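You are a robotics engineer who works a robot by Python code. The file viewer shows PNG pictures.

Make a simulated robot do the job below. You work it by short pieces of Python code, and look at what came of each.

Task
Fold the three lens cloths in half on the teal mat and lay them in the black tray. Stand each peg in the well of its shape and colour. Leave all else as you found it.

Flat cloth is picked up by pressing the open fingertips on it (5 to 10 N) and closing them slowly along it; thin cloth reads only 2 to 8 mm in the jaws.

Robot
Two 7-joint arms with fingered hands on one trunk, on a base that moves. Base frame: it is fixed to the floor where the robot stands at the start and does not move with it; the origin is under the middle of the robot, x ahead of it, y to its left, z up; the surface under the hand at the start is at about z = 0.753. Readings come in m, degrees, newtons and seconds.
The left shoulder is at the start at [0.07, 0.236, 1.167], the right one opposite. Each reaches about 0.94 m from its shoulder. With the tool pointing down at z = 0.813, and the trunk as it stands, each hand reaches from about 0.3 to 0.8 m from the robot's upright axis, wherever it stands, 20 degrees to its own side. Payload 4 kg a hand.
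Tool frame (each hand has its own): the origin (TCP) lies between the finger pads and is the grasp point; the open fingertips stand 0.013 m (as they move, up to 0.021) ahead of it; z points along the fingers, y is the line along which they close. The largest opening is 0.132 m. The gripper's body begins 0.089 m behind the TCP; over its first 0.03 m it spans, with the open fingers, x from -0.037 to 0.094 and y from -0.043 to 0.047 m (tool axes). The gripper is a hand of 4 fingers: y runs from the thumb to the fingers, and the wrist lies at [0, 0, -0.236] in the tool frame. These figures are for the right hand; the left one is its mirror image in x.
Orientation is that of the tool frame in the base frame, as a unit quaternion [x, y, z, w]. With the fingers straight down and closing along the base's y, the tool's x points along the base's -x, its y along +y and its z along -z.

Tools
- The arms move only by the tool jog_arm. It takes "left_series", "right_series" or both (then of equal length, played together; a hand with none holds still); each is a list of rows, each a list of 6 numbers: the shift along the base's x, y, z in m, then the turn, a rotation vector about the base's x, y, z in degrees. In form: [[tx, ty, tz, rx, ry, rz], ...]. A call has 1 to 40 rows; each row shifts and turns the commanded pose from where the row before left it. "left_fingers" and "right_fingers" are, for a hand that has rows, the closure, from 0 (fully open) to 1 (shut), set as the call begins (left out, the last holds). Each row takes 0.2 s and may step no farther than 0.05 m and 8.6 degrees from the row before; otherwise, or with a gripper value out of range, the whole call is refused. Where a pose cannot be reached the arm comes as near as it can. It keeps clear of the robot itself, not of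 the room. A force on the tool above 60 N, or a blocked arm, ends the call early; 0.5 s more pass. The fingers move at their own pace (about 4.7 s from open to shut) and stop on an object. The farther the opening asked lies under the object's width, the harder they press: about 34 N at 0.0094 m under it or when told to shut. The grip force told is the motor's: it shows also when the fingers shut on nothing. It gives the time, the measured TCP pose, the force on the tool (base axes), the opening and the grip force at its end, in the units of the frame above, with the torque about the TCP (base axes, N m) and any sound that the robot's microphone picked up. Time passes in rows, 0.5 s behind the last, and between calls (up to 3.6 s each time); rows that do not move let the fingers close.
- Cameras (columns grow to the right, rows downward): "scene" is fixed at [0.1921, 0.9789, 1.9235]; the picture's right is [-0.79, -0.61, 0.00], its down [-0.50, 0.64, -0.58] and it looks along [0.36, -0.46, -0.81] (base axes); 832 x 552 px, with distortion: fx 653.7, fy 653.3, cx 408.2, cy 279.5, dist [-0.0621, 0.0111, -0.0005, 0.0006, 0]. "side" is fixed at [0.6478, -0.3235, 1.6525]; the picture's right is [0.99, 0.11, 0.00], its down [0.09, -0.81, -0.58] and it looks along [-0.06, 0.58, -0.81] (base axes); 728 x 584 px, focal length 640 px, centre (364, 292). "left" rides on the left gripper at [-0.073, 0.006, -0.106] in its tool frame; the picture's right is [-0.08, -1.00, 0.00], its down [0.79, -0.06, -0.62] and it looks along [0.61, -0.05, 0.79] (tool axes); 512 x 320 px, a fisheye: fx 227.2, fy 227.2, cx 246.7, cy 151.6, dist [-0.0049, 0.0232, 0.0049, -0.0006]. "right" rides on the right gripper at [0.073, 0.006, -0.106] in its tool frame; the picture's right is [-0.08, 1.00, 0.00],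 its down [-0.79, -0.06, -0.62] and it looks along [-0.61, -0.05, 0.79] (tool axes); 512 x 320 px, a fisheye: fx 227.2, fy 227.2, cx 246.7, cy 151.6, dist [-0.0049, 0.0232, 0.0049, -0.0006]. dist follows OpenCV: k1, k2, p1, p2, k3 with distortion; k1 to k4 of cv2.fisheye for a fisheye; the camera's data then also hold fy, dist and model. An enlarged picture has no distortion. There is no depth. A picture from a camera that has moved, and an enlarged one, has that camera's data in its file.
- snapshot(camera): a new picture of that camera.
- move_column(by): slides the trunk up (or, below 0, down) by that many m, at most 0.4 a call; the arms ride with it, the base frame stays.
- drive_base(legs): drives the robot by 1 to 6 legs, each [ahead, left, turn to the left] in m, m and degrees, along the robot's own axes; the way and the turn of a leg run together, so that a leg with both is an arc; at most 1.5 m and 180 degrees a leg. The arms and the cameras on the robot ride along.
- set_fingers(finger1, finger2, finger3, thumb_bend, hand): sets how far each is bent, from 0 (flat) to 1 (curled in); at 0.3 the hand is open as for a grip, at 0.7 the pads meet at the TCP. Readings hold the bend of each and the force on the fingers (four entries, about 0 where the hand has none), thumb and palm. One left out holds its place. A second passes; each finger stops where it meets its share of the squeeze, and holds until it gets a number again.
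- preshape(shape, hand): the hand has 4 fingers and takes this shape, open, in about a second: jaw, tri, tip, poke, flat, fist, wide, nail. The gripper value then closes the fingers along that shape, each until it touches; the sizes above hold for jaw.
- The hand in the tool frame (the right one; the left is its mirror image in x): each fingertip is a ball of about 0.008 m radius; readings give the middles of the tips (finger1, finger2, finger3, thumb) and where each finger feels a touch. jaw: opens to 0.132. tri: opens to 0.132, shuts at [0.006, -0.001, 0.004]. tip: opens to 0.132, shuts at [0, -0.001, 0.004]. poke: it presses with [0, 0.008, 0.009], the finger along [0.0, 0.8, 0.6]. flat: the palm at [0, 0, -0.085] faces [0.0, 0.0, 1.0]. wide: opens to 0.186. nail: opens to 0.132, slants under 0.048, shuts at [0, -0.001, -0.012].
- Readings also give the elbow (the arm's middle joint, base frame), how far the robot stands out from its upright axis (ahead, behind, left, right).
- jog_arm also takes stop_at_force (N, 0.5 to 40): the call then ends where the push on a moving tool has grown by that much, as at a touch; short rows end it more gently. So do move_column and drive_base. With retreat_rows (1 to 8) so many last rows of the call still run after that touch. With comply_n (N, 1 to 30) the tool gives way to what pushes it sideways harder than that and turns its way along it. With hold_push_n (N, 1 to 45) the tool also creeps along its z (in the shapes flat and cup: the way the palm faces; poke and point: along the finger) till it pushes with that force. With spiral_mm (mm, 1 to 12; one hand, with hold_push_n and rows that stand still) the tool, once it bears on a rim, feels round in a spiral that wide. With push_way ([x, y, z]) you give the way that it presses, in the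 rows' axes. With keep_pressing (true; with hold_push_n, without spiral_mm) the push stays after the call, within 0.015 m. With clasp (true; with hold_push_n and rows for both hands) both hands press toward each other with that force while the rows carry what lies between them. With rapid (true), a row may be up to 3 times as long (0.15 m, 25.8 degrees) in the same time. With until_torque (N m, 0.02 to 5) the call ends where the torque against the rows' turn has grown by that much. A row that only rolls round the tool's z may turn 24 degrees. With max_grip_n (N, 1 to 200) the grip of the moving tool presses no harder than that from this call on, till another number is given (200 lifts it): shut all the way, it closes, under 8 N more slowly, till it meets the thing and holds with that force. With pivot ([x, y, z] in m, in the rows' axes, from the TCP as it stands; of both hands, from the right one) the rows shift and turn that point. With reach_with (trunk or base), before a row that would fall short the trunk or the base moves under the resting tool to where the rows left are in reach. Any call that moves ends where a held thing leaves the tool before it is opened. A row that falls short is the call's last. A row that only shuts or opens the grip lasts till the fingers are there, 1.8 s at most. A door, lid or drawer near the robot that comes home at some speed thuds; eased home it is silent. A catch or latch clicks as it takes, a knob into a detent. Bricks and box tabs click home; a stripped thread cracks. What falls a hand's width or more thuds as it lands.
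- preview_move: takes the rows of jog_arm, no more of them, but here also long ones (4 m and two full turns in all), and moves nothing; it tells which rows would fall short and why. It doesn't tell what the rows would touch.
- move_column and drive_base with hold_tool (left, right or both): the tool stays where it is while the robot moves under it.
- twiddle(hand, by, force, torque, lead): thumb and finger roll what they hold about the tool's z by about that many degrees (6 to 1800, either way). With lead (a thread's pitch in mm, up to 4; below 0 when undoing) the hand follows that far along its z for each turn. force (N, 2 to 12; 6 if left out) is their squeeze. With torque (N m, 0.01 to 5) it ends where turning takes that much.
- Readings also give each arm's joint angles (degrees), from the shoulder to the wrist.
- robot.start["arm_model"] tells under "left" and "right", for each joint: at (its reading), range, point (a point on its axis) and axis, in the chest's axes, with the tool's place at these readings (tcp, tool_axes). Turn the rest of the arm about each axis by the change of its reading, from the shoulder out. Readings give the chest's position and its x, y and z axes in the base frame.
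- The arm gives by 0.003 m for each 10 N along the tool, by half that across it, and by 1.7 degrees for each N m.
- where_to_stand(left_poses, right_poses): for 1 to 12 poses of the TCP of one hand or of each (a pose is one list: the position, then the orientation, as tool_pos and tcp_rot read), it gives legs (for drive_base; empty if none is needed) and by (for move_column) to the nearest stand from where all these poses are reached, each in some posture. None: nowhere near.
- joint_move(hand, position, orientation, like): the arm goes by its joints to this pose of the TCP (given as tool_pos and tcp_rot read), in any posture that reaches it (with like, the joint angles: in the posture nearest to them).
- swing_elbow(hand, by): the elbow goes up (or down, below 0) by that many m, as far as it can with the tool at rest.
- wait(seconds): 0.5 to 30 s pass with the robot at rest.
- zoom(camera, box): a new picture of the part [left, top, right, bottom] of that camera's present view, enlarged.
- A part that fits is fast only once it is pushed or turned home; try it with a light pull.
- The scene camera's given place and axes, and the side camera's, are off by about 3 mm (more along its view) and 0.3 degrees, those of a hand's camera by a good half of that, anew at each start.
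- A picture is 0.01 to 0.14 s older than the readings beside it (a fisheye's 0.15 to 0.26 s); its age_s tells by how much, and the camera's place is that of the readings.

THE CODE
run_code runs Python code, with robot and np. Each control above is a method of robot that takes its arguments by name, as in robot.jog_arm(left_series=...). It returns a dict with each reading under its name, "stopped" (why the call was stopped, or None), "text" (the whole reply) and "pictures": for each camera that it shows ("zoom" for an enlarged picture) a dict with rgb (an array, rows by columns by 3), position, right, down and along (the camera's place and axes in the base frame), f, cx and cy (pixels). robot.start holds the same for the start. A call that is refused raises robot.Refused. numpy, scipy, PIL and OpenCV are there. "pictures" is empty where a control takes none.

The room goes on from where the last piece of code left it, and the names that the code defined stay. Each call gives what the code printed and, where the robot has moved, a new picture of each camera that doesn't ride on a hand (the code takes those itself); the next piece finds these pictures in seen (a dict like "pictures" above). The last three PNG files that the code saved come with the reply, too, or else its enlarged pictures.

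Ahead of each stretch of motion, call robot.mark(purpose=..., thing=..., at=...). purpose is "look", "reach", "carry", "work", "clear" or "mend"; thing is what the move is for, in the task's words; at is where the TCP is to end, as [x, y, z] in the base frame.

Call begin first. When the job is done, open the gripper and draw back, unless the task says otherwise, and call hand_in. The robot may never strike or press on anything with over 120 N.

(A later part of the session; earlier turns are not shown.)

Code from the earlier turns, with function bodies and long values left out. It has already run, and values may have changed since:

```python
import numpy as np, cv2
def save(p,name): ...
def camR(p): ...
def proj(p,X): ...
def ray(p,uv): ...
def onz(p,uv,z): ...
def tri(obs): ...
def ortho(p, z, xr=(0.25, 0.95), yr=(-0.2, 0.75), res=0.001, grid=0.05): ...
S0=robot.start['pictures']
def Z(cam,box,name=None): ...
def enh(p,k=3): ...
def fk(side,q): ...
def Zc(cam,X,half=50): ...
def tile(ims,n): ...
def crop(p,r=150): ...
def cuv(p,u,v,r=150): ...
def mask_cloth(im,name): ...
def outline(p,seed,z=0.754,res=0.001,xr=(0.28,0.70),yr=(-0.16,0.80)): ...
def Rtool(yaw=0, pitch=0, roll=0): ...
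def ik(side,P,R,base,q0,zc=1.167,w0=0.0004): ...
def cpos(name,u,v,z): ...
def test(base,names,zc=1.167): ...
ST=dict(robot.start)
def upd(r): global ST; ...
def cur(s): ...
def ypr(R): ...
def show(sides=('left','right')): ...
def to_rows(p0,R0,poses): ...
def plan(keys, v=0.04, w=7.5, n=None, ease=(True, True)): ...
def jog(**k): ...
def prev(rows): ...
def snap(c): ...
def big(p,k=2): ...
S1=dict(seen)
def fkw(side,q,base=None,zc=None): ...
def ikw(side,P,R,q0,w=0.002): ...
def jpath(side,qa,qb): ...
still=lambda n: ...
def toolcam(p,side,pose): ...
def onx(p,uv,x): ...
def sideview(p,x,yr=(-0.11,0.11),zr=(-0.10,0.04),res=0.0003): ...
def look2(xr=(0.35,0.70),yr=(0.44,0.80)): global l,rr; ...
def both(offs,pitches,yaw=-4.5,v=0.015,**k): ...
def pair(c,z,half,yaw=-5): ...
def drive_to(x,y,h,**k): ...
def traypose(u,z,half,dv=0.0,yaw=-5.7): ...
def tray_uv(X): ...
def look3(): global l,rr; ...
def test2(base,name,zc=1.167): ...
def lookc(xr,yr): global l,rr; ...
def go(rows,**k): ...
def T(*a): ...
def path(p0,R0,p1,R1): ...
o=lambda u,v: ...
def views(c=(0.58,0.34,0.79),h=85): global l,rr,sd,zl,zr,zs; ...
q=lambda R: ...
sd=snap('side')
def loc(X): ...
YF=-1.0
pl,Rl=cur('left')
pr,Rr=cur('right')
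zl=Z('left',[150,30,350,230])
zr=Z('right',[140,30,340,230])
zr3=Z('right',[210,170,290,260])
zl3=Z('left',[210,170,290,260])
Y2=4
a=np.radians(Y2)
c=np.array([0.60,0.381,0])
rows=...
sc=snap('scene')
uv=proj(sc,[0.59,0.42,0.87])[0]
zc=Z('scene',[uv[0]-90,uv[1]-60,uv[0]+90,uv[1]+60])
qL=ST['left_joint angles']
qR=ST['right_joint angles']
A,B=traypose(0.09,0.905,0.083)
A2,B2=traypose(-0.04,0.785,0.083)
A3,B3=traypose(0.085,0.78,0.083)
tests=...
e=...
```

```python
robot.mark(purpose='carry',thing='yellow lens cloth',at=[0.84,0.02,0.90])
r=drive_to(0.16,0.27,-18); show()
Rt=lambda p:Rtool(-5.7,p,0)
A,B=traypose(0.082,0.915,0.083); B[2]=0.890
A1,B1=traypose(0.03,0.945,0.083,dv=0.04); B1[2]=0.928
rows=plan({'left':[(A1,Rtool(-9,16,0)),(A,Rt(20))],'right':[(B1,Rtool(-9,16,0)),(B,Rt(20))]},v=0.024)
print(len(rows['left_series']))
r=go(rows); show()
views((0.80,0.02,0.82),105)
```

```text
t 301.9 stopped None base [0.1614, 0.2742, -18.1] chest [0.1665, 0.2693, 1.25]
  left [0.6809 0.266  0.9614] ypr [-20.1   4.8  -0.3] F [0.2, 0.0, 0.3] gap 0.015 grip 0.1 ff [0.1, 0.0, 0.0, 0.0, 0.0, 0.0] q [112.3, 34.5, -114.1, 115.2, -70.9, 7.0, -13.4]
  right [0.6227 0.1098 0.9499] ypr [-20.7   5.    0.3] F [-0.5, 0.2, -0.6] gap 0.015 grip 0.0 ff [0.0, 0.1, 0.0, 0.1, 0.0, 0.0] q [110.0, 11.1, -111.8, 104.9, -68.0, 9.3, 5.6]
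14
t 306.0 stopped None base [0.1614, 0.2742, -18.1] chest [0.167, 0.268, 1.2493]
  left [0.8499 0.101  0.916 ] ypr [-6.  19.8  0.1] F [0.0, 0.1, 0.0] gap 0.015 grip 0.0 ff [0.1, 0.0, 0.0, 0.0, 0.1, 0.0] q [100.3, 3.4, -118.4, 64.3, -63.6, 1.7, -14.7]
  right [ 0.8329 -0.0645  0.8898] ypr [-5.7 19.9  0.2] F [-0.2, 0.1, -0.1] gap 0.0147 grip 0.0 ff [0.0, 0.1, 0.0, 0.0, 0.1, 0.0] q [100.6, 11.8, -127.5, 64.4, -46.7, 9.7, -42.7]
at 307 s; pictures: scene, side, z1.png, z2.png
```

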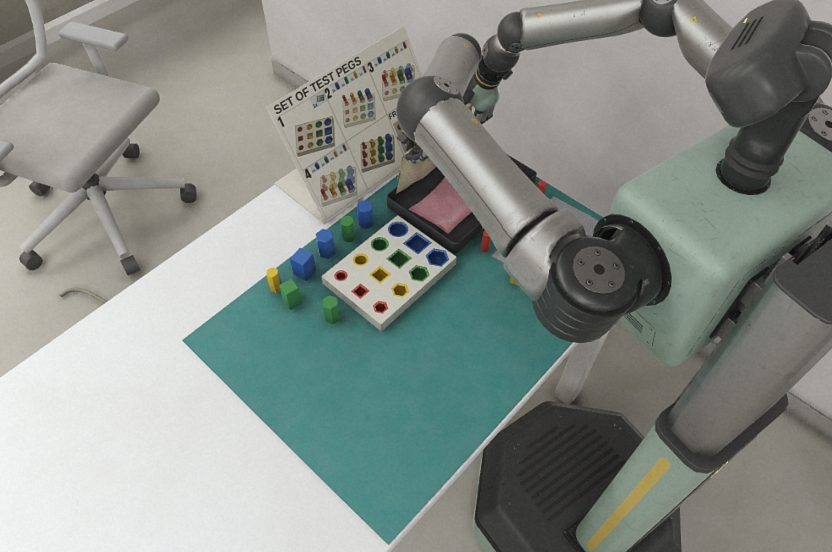

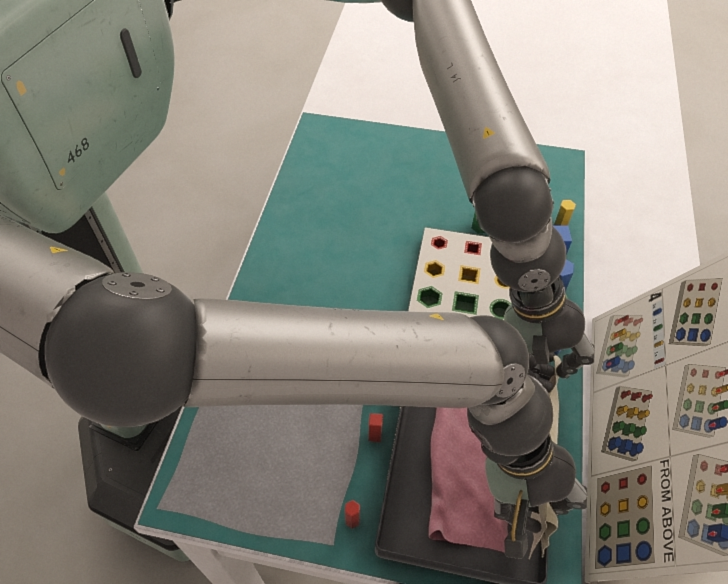

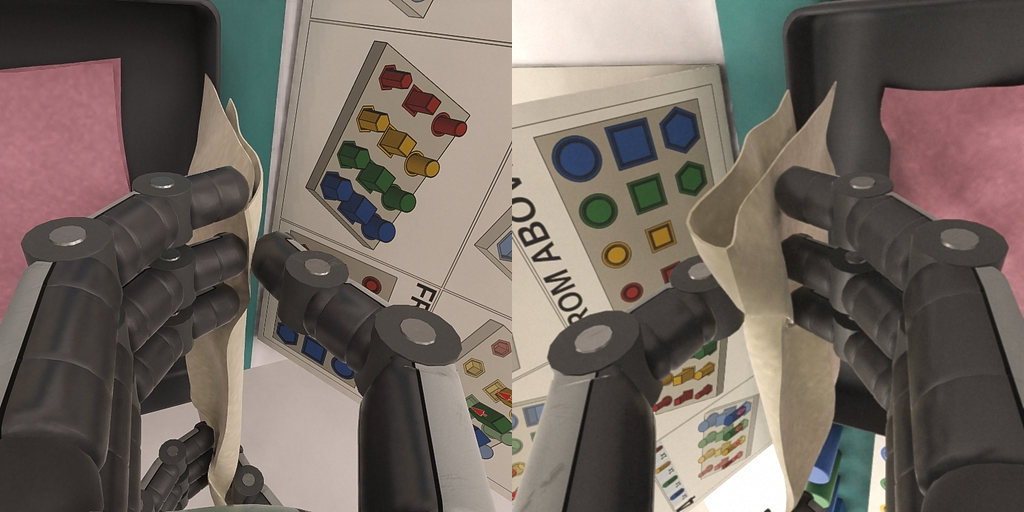

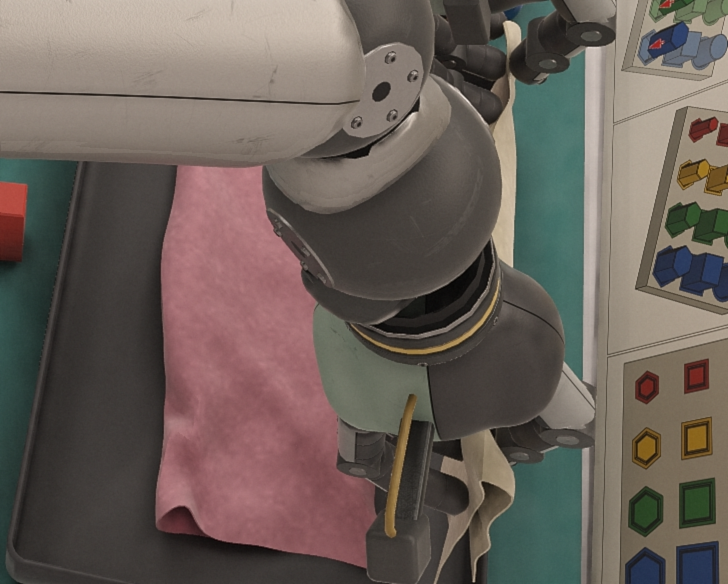

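```python
robot.mark(purpose='carry',thing='yellow lens cloth',at=[0.735,0.028,0.79])
Lp=lambda u,z,h=0.082:cpos('tray',u,h,z); Rp=lambda u,z,h=0.082:cpos('tray',u,-h,z)
rows=plan({'left':[(Lp(0.066,0.886),Rt(18)),(Lp(0.033,0.852),Rt(16)),(Lp(-0.005,0.816),Rt(12)),(Lp(-0.038,0.793),Rt(4))],
           'right':[(Rp(0.068,0.858),Rt(18)),(Rp(0.043,0.831),Rt(16)),(Rp(0.016,0.806),Rt(12)),(Rp(-0.010,0.789),Rt(4))]},v=0.016)
print(len(rows['left_series']))
r=go(rows); show()
robot.mark(purpose='clear',thing='yellow lens cloth',at=[0.715,0.03,0.82])
rows=plan({'left':[(Lp(-0.056,0.797),Rt(0)),(Lp(-0.050,0.825),Rt(2))],'right':[(Rp(-0.056,0.791),Rt(0)),(Rp(-0.058,0.822),Rt(2))]},n=11,ease=(False,True))
r=go(rows,left_fingers=0.72,right_fingers=0.72); show()
views((0.77,0.02,0.78),105)
l=snap('left'); rr=snap('right')
save(tile([ortho(p,z,(0.63,0.90),(-0.15,0.2),0.0007) for p,z in ((l,0.767),(rr,0.763),(sd,0.763),(snap('scene'),0.763))],2),'z3.png')
```

```text
13
t 309.8 stopped None base [0.1614, 0.2742, -18.1] chest [0.1666, 0.2678, 1.2501]
  left [0.7298 0.1113 0.7923] ypr [-5.5  4.4  0. ] F [0.1, 0.0, 0.2] gap 0.015 grip 0.0 ff [0.0, 0.0, 0.1, 0.0, 0.0, 0.0] q [89.1, 3.9, -118.0, 70.0, -62.3, 3.7, -9.1]
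  right [ 0.7419 -0.0542  0.7899] ypr [-5.5  4.4 -0.1] F [-0.4, 0.5, 0.1] gap 0.0147 grip 0.0 ff [0.0, 0.0, 0.0, 0.0, 0.1, 0.0] q [90.1, 11.9, -123.7, 62.2, -56.1, 11.8, -47.3]
t 312.5 stopped None base [0.1614, 0.2742, -18.1] chest [0.1665, 0.2679, 1.2501]
  left [0.7185 0.1128 0.8259] ypr [-5.6  1.5 -0. ] F [0.2, 0.1, 0.2] gap 0.0367 grip 0.0 ff [0.0, 0.0, 0.1, 0.0, 0.0, 0.0] q [91.9, 5.4, -115.3, 72.9, -66.0, 7.2, -8.5]
  right [ 0.6943 -0.0491  0.8214] ypr [-5.8  1.4 -0. ] F [-0.4, 0.2, -0.3] gap 0.0374 grip 0.2 ff [0.0, 0.0, 0.0, 0.1, 0.1, 0.0] q [94.5, 18.4, -120.8, 76.5, -61.1, 9.4, -42.4]
at 313 s; pictures: scene, side, z1.png, z2.png, z3.png
```

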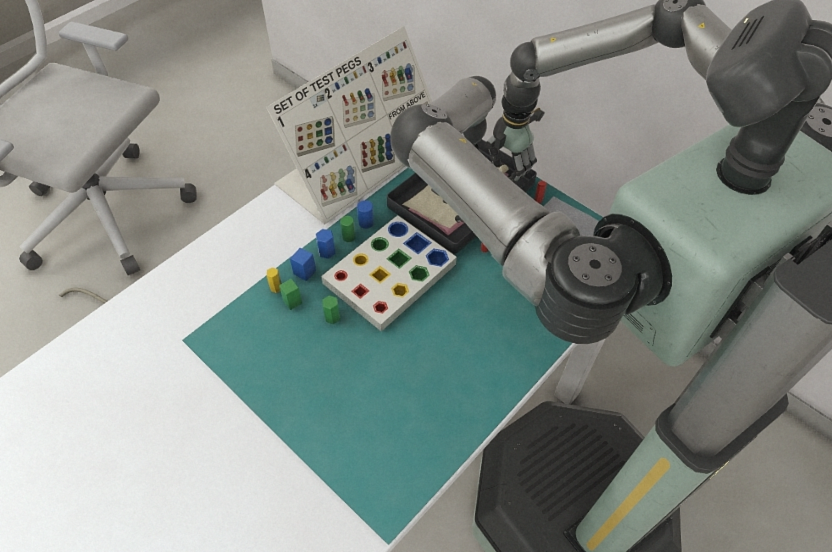

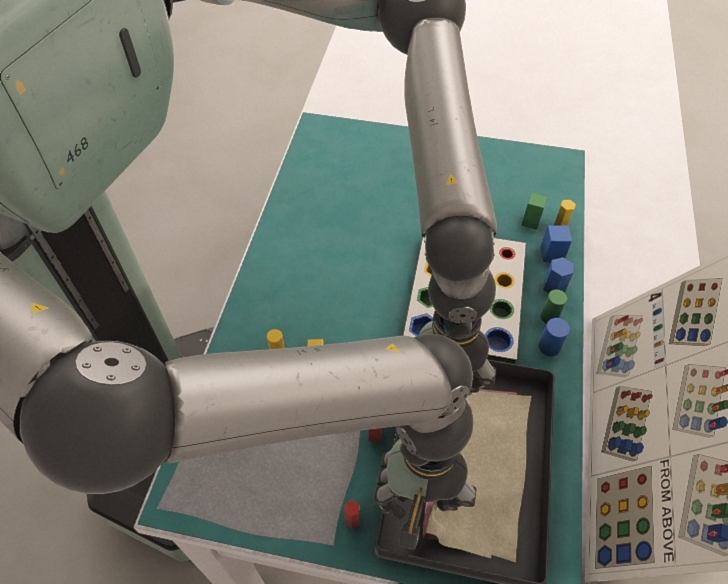

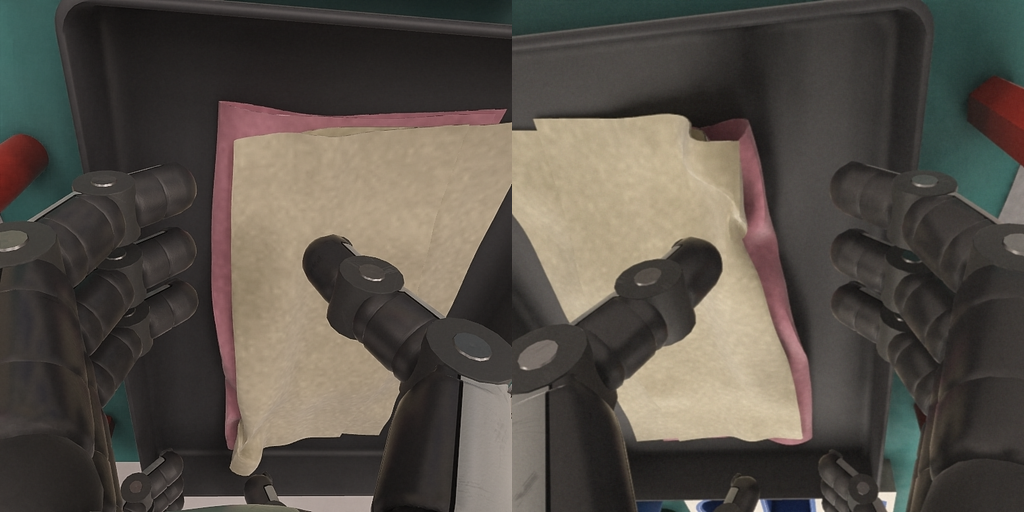

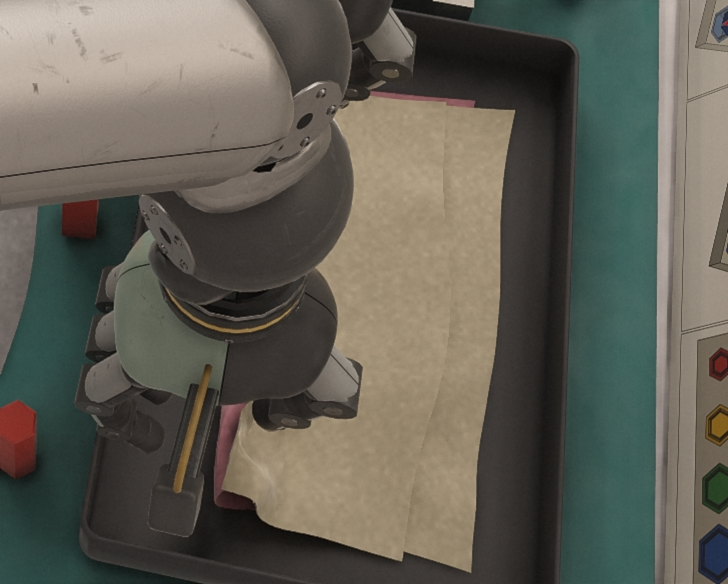

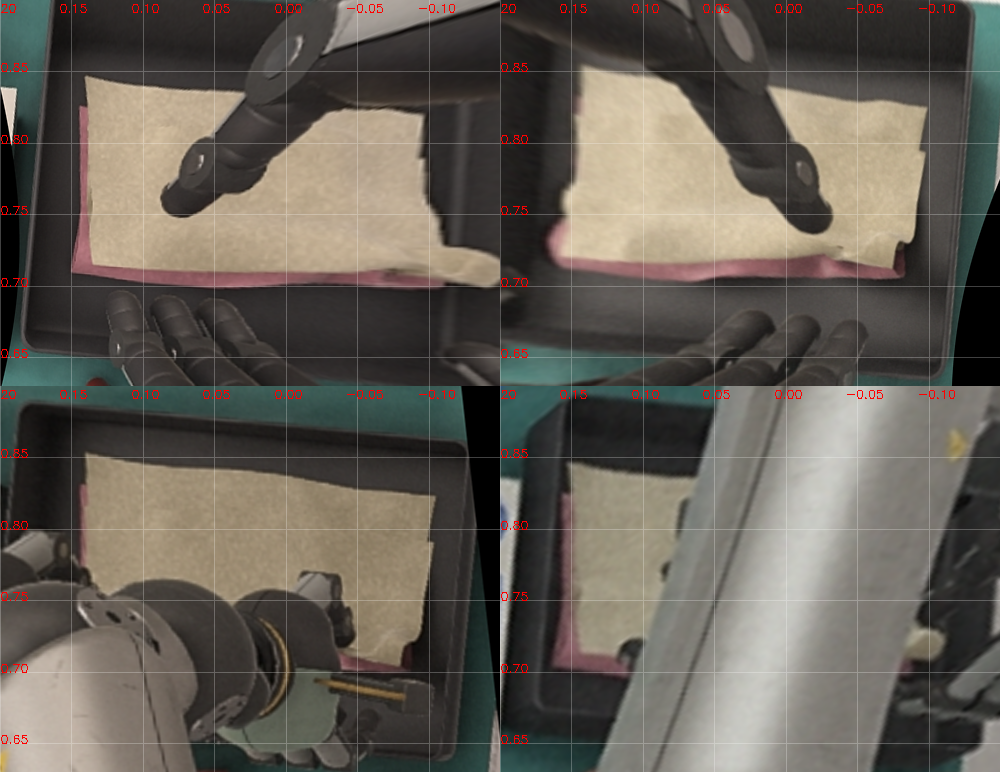

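```python
robot.mark(purpose='work',thing='yellow lens cloth',at=[0.818,0.02,0.782])
rows=plan({'left':[(Lp(0.005,0.822,0.078),Rt(13)),(Lp(0.026,0.789,0.078),Rt(15))],'right':[(Rp(0.003,0.819,0.083),Rt(13)),(Rp(0.024,0.785,0.083),Rt(15))]},v=0.016)
print(len(rows['left_series']))
r=go(rows,left_fingers=0.95,right_fingers=0.95); show()
d=(cpos('tray',1,0,0)-cpos('tray',0,0,0))
st=[[*(d*k),0,0,0] for k in (0.002,0.004,0.005,0.005,0.005,0.005,0.004,0.002)]
r=jog(left_series=still(4)+st,right_series=still(4)+st,hold_push_n=4); show()
views((0.79,0.02,0.78),105)
l=snap('left'); rr=snap('right')
save(tile([ortho(p,z,(0.63,0.90),(-0.15,0.2),0.0007) for p,z in ((l,0.767),(rr,0.763),(sd,0.763),(snap('scene'),0.763))],2),'z3.png')
```

```text
9
t 314.9 stopped None base [0.1614, 0.2742, -18.1] chest [0.1665, 0.2679, 1.2497]
  left [0.7939 0.1009 0.7885] ypr [-5.9 15.1  0.1] F [0.3, 0.1, 0.1] gap 0.0066 grip 0.1 ff [0.0, 0.0, 0.0, 0.0, 0.1, 0.1] q [88.0, 1.5, -120.6, 63.0, -58.0, -3.4, -12.5]
  right [ 0.776  -0.0596  0.7851] ypr [-5.8 15.4 -0.1] F [-0.5, 0.8, 0.0] gap 0.0059 grip 0.1 ff [0.0, 0.1, 0.1, 0.0, 0.1, 0.0] q [89.2, 15.1, -123.2, 66.6, -47.3, 0.9, -45.9]
t 317.8 stopped None base [0.1614, 0.2742, -18.1] chest [0.1661, 0.268, 1.2497]
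  left [0.8286 0.0973 0.7777] ypr [-5.8 15.   0.1] F [0.1, 0.2, 1.9] gap 0.0063 grip 0.0 ff [0.1, 0.0, 0.0, 0.1, 0.0, 0.0] q [85.3, -2.4, -122.7, 49.8, -56.1, 2.0, -19.1]
  right [ 0.8105 -0.0636  0.7749] ypr [-5.8 15.4 -0.1] F [-0.8, 0.4, 2.3] gap 0.0066 grip 0.1 ff [0.0, 0.0, 0.0, 0.1, 0.0, 0.0] q [86.0, 8.6, -124.3, 52.0, -46.5, 7.3, -50.1]
at 318 s; pictures: scene, side, z1.png, z2.png, z3.png
```

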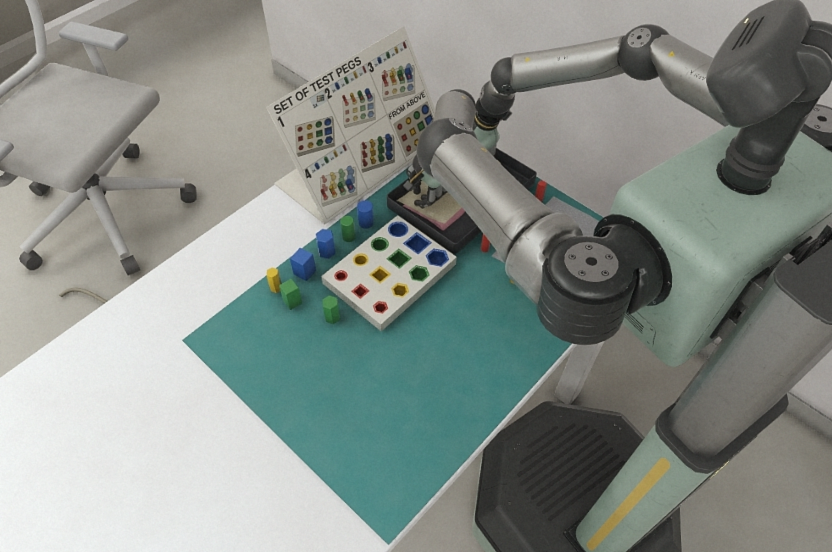

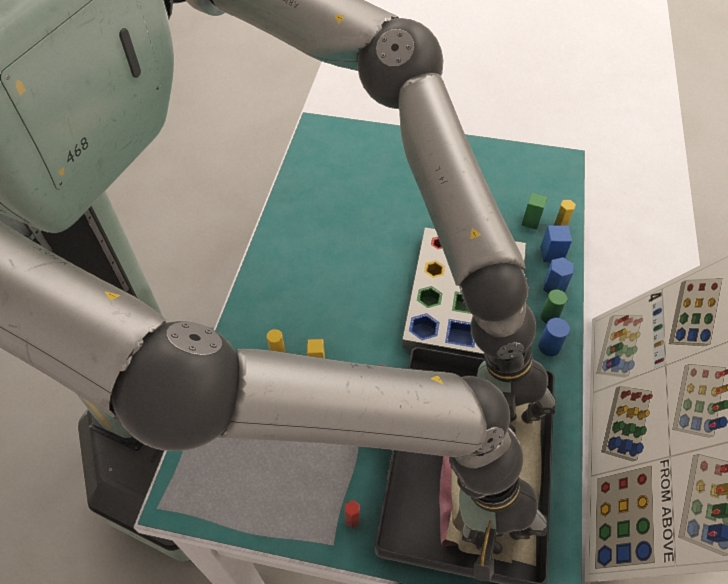

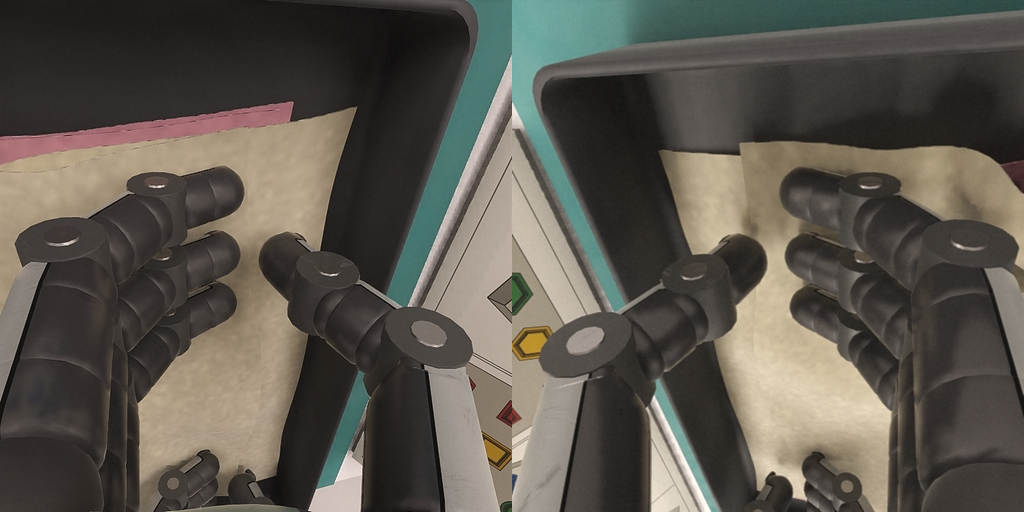

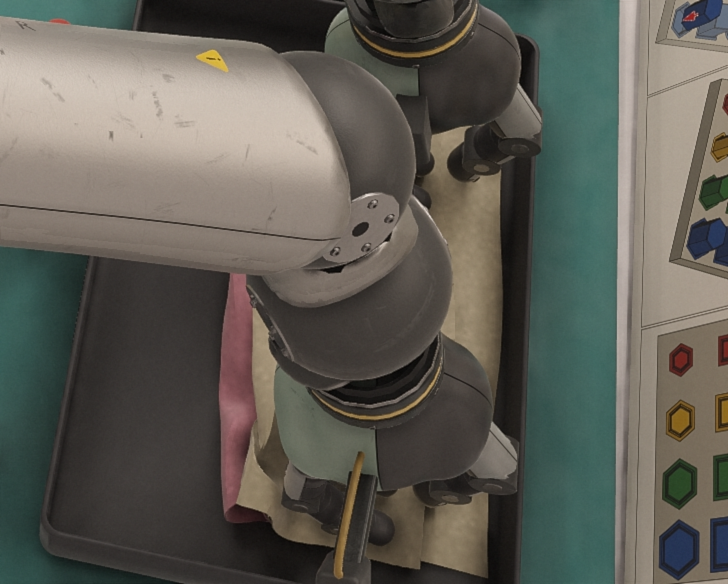

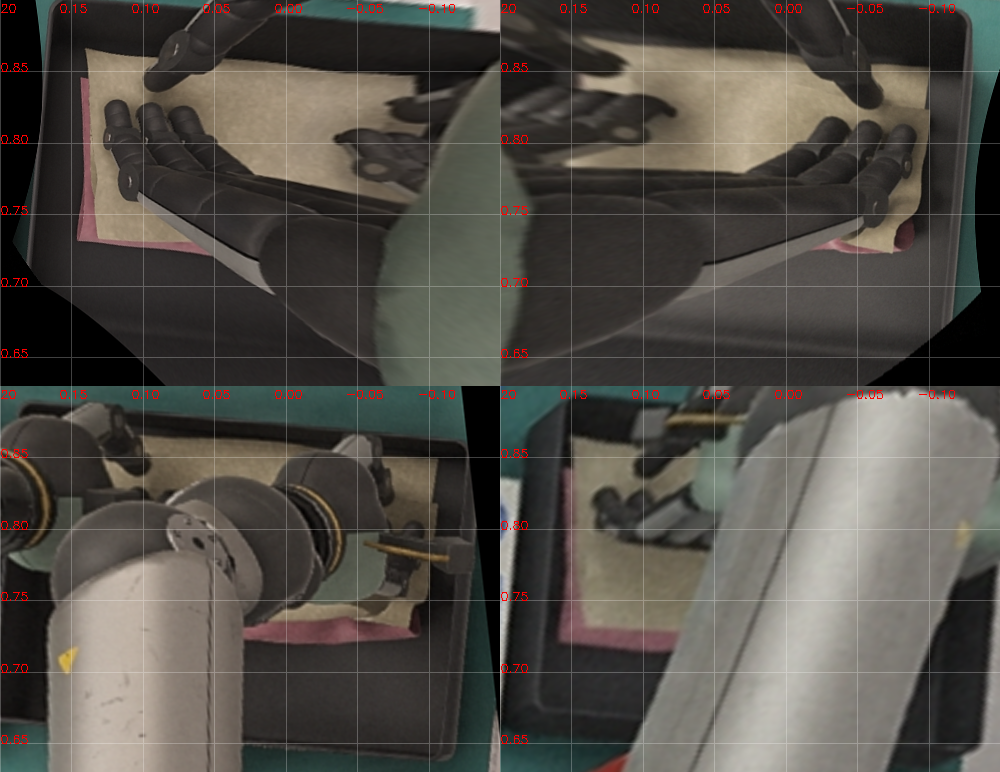

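```python
def meas_tray(name='z3.png',xr=(0.70,0.89),yr=(-0.13,0.17)):
    global l,rr,sd
    l=snap('left'); rr=snap('right'); sd=snap('side')
    ims=[]
    for p,z in ((l,0.765),(rr,0.762)):
        im=ortho(p,z,xr,yr,0.0004,0.02).astype(float); ims.append(np.clip((im-110)*2.2+130,0,255).astype(np.uint8))
    save(tile(ims,1),name)
meas_tray('z1.png')
robot.mark(purpose='work',thing='yellow lens cloth',at=[0.838,0.02,0.78])
def mk(dz):
    return [[0,0,0.004,0,0,0],[*(d*-0.006+[0,0,0.005]),0,0,0],[*(d*-0.006+[0,0,-0.001]),0,0,0],[0,0,dz-0.008,0,0,0],[*(d*0.001),0,0,0]]+[[*(d*k),0,0,0] for k in (0.003,0.004,0.005,0.005,0.005,0.004,0.003)]
r=jog(left_series=mk(0.0042),right_series=mk(0.0043)); show()
meas_tray('z3.png')
```

```text
t 320.7 stopped None base [0.1614, 0.2742, -18.1] chest [0.1667, 0.2681, 1.2497]
  left [0.8469 0.0949 0.7816] ypr [-5.8 15.5 -0. ] F [-1.2, 0.3, 0.2] gap 0.0059 grip 0.0 ff [0.0, 0.0, 0.0, 0.1, 1.3, 0.1] q [84.6, -4.3, -123.4, 43.9, -55.8, 4.5, -22.0]
  right [ 0.83   -0.0646  0.7783] ypr [-5.8 15.4 -0.3] F [-0.5, 0.1, -0.3] gap 0.0056 grip 0.1 ff [0.0, 0.0, 0.1, 0.0, 0.1, 0.0] q [84.8, 4.7, -125.2, 43.5, -47.0, 11.6, -52.4]
at 321 s; pictures: scene, side, z1.png, z3.png
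```

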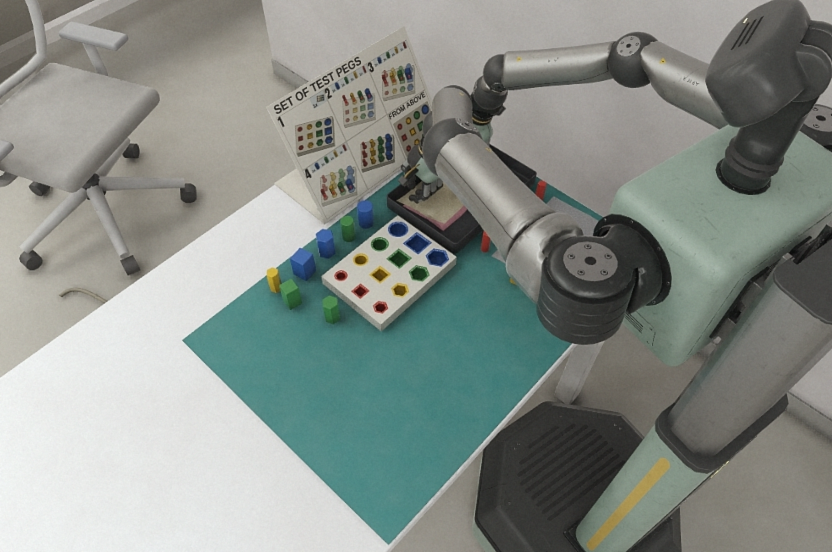

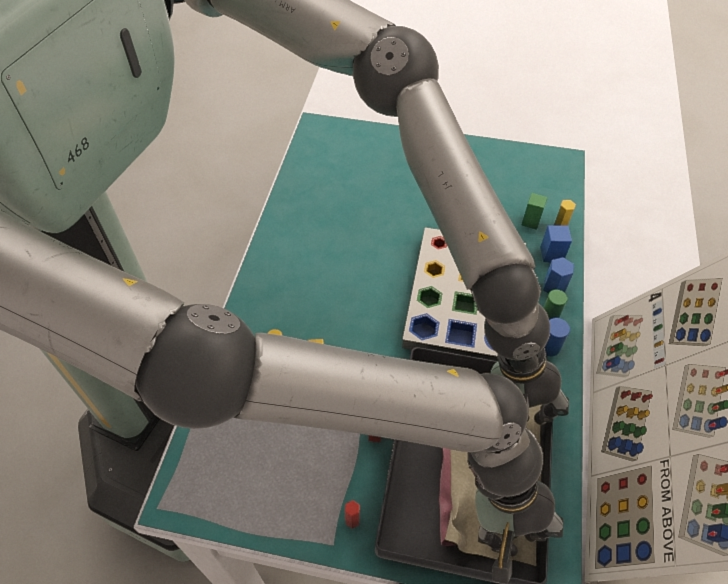

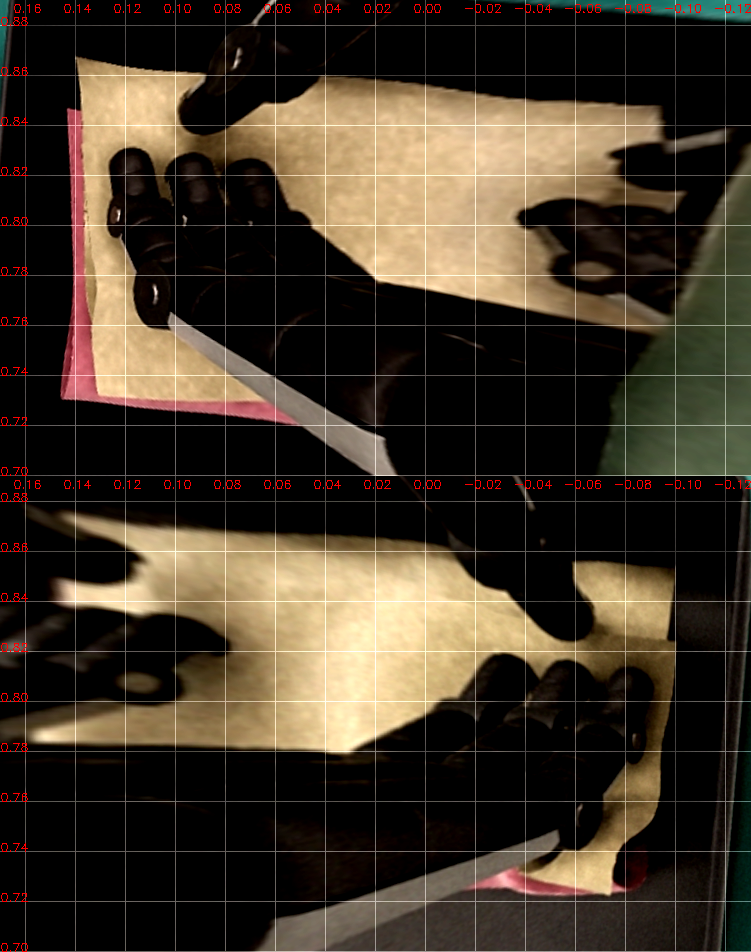

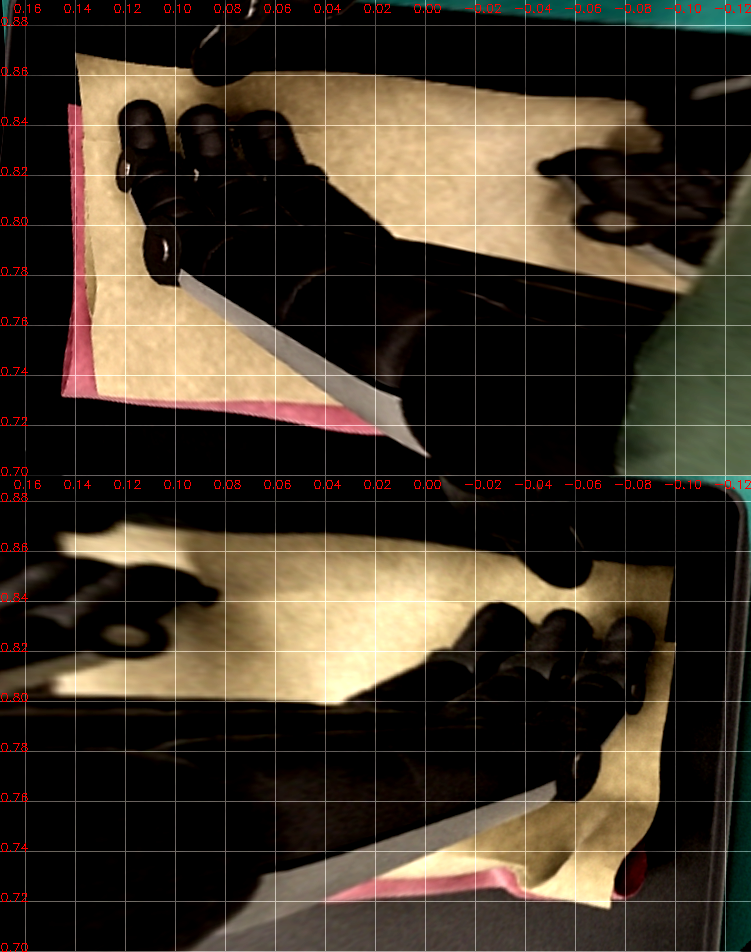

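```python
robot.mark(purpose='clear',thing='yellow lens cloth',at=[0.73,0.03,0.85])
pl,Rl=cur('left'); pr,Rr=cur('right')
rows=plan({'left':[(pl+[-0.012,0.001,0.025],Rt(13)),(Lp(-0.035,0.85,0.085),Rt(3))],'right':[(pr+[-0.012,0.001,0.025],Rt(13)),(Rp(-0.035,0.847,0.08),Rt(3))]},v=0.02)
r=go(rows,left_fingers=0.675,right_fingers=0.675); show()
views((0.77,0.02,0.78),105)
zr2=Z('right',[170,40,290,160]); save(zr2,'z3.png')
```

```text
t 322.8 stopped None base [0.1614, 0.2742, -18.1] chest [0.1663, 0.2679, 1.25]
  left [0.733  0.1151 0.8499] ypr [-5.8  3.2  0.1] F [0.1, 0.1, 0.2] gap 0.0416 grip 0.2 ff [0.1, 0.0, 0.1, 0.0, 0.0, 0.1] q [93.5, 6.6, -113.1, 73.3, -68.5, 6.4, -9.9]
  right [ 0.7164 -0.0506  0.8474] ypr [-5.8  3.2  0. ] F [-0.4, 0.0, 0.2] gap 0.042 grip 0.0 ff [0.0, 0.1, 0.1, 0.0, 0.0, 0.0] q [96.0, 17.6, -119.0, 73.9, -62.8, 10.4, -44.0]
at 323 s; pictures: scene, side, z1.png, z2.png, z3.png
```

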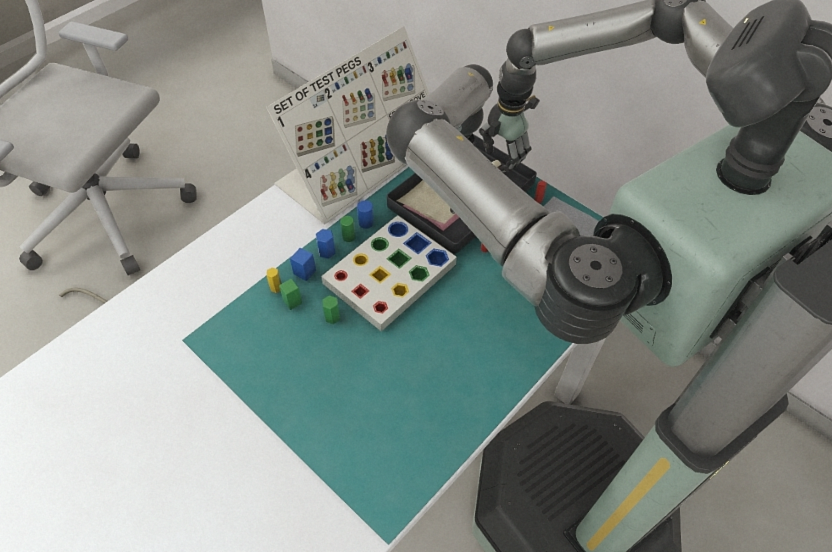

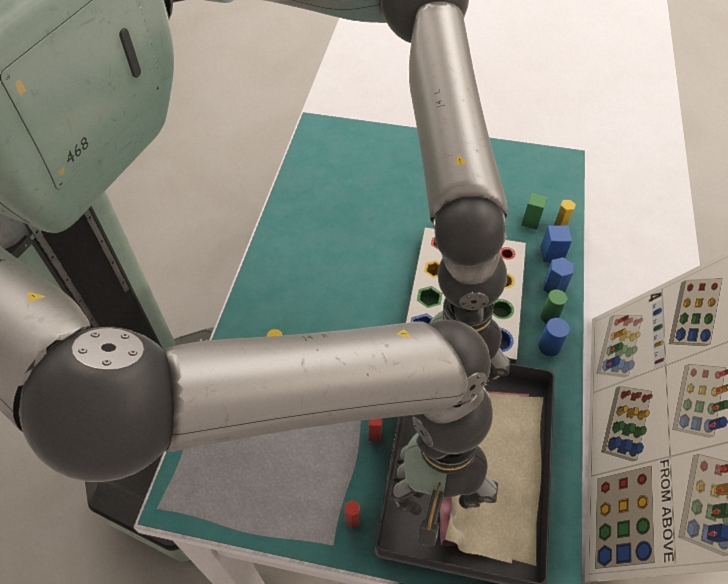

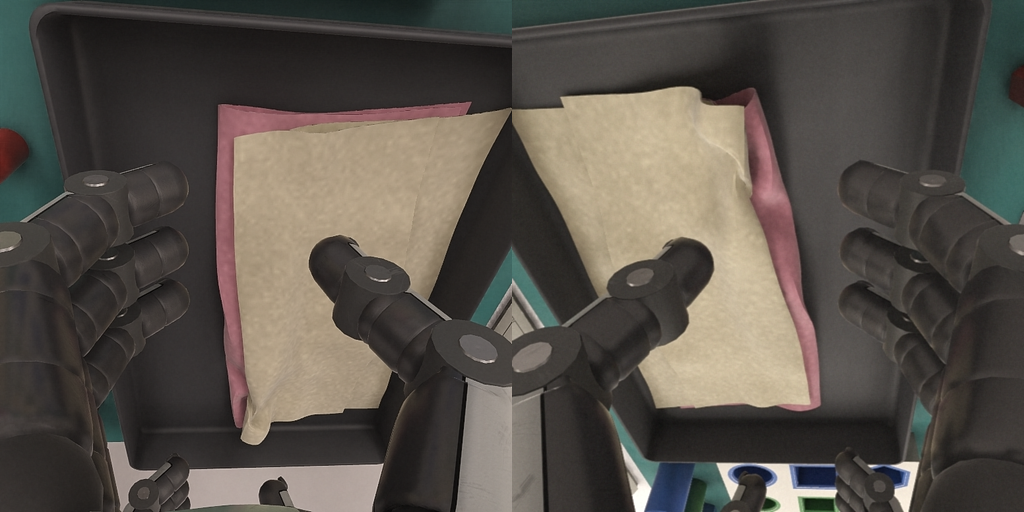

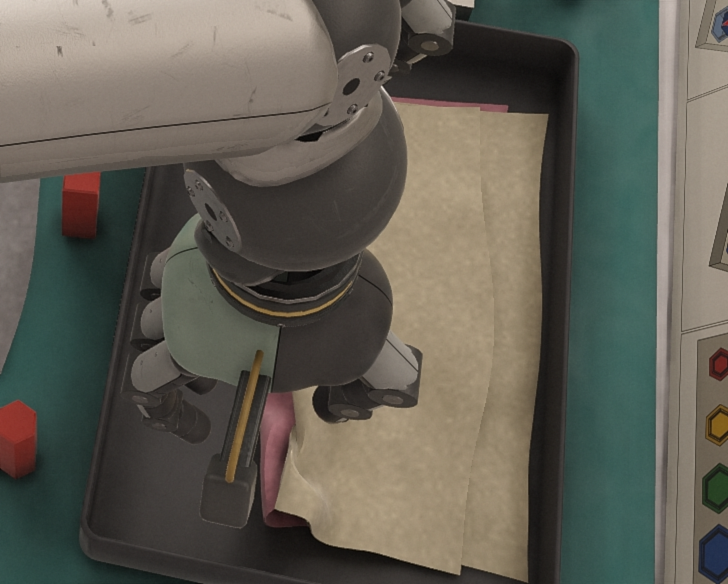

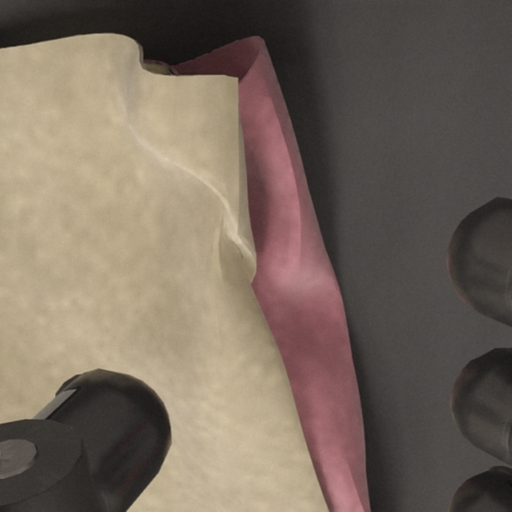

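```python
im=ortho(S0['side'],0.754,(0.30,0.65),(-0.15,0.20),0.0005,0.02)
im2=ortho(S1['side'],0.754,(0.30,0.65),(-0.15,0.20),0.0005,0.02)
save(tile([im,im2],2),'z1.png')
```

```text
at 323 s; pictures: z1.png
```

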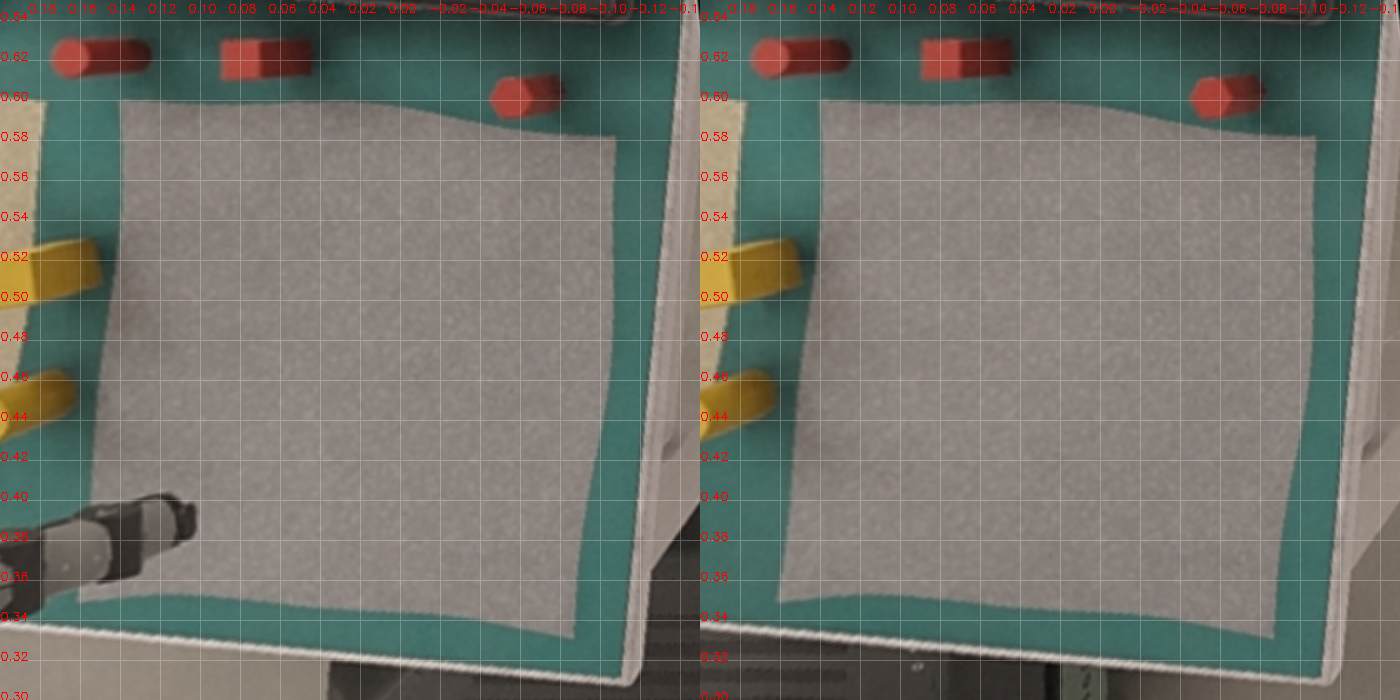

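```python
robot.mark(purpose='reach',thing='grey lens cloth',at=[0.47,0.022,0.77])
YG=-5.0
GL=np.array([0.477,0.104,0]); GR=np.array([0.462,-0.062,0])
RL=Rtool(YG,-0.5,0); RR=Rtool(YG,-0.75,0)
rows=plan({'left':[([0.56,0.104,0.85],Rtool(YG,1,0)),(GL+[0.008,0,0.82],RL),(GL+[0,0,0.779],RL)],'right':[([0.545,-0.058,0.847],Rtool(YG,1,0)),(GR+[0.008,0,0.817],RR),(GR+[0,0,0.775],RR)]},v=0.028)
print(len(rows['left_series']))
r=go(rows,left_fingers=0.655,right_fingers=0.655); show()
M0={s:np.array(ST[s+'_moment']) for s in ('left','right')}; F0={s:np.array(ST[s+'_force']) for s in ('left','right')}
lookc((0.30,0.65),(-0.15,0.20))
```

```text
13
t 326.6 stopped None base [0.1614, 0.2742, -18.1] chest [0.1651, 0.2675, 1.2511]
  left [0.4783 0.104  0.7783] ypr [-4.6 -0.9  0. ] F [0.1, 0.1, 0.3] gap 0.0448 grip 0.1 ff [0.0, 0.0, 0.0, 0.0, 0.1, 0.0] q [84.2, -2.1, -114.0, 101.5, -67.4, -9.6, 26.3]
  right [ 0.4614 -0.0607  0.7748] ypr [-4.9 -0.8  0.3] F [-0.2, 0.2, 0.3] gap 0.0444 grip 0.0 ff [0.0, 0.1, 0.0, 0.0, 0.0, 0.0] q [90.4, 44.0, -124.6, 119.4, -59.3, -15.2, -32.1]
at 327 s; pictures: scene, side, z1.png, z3.png
```

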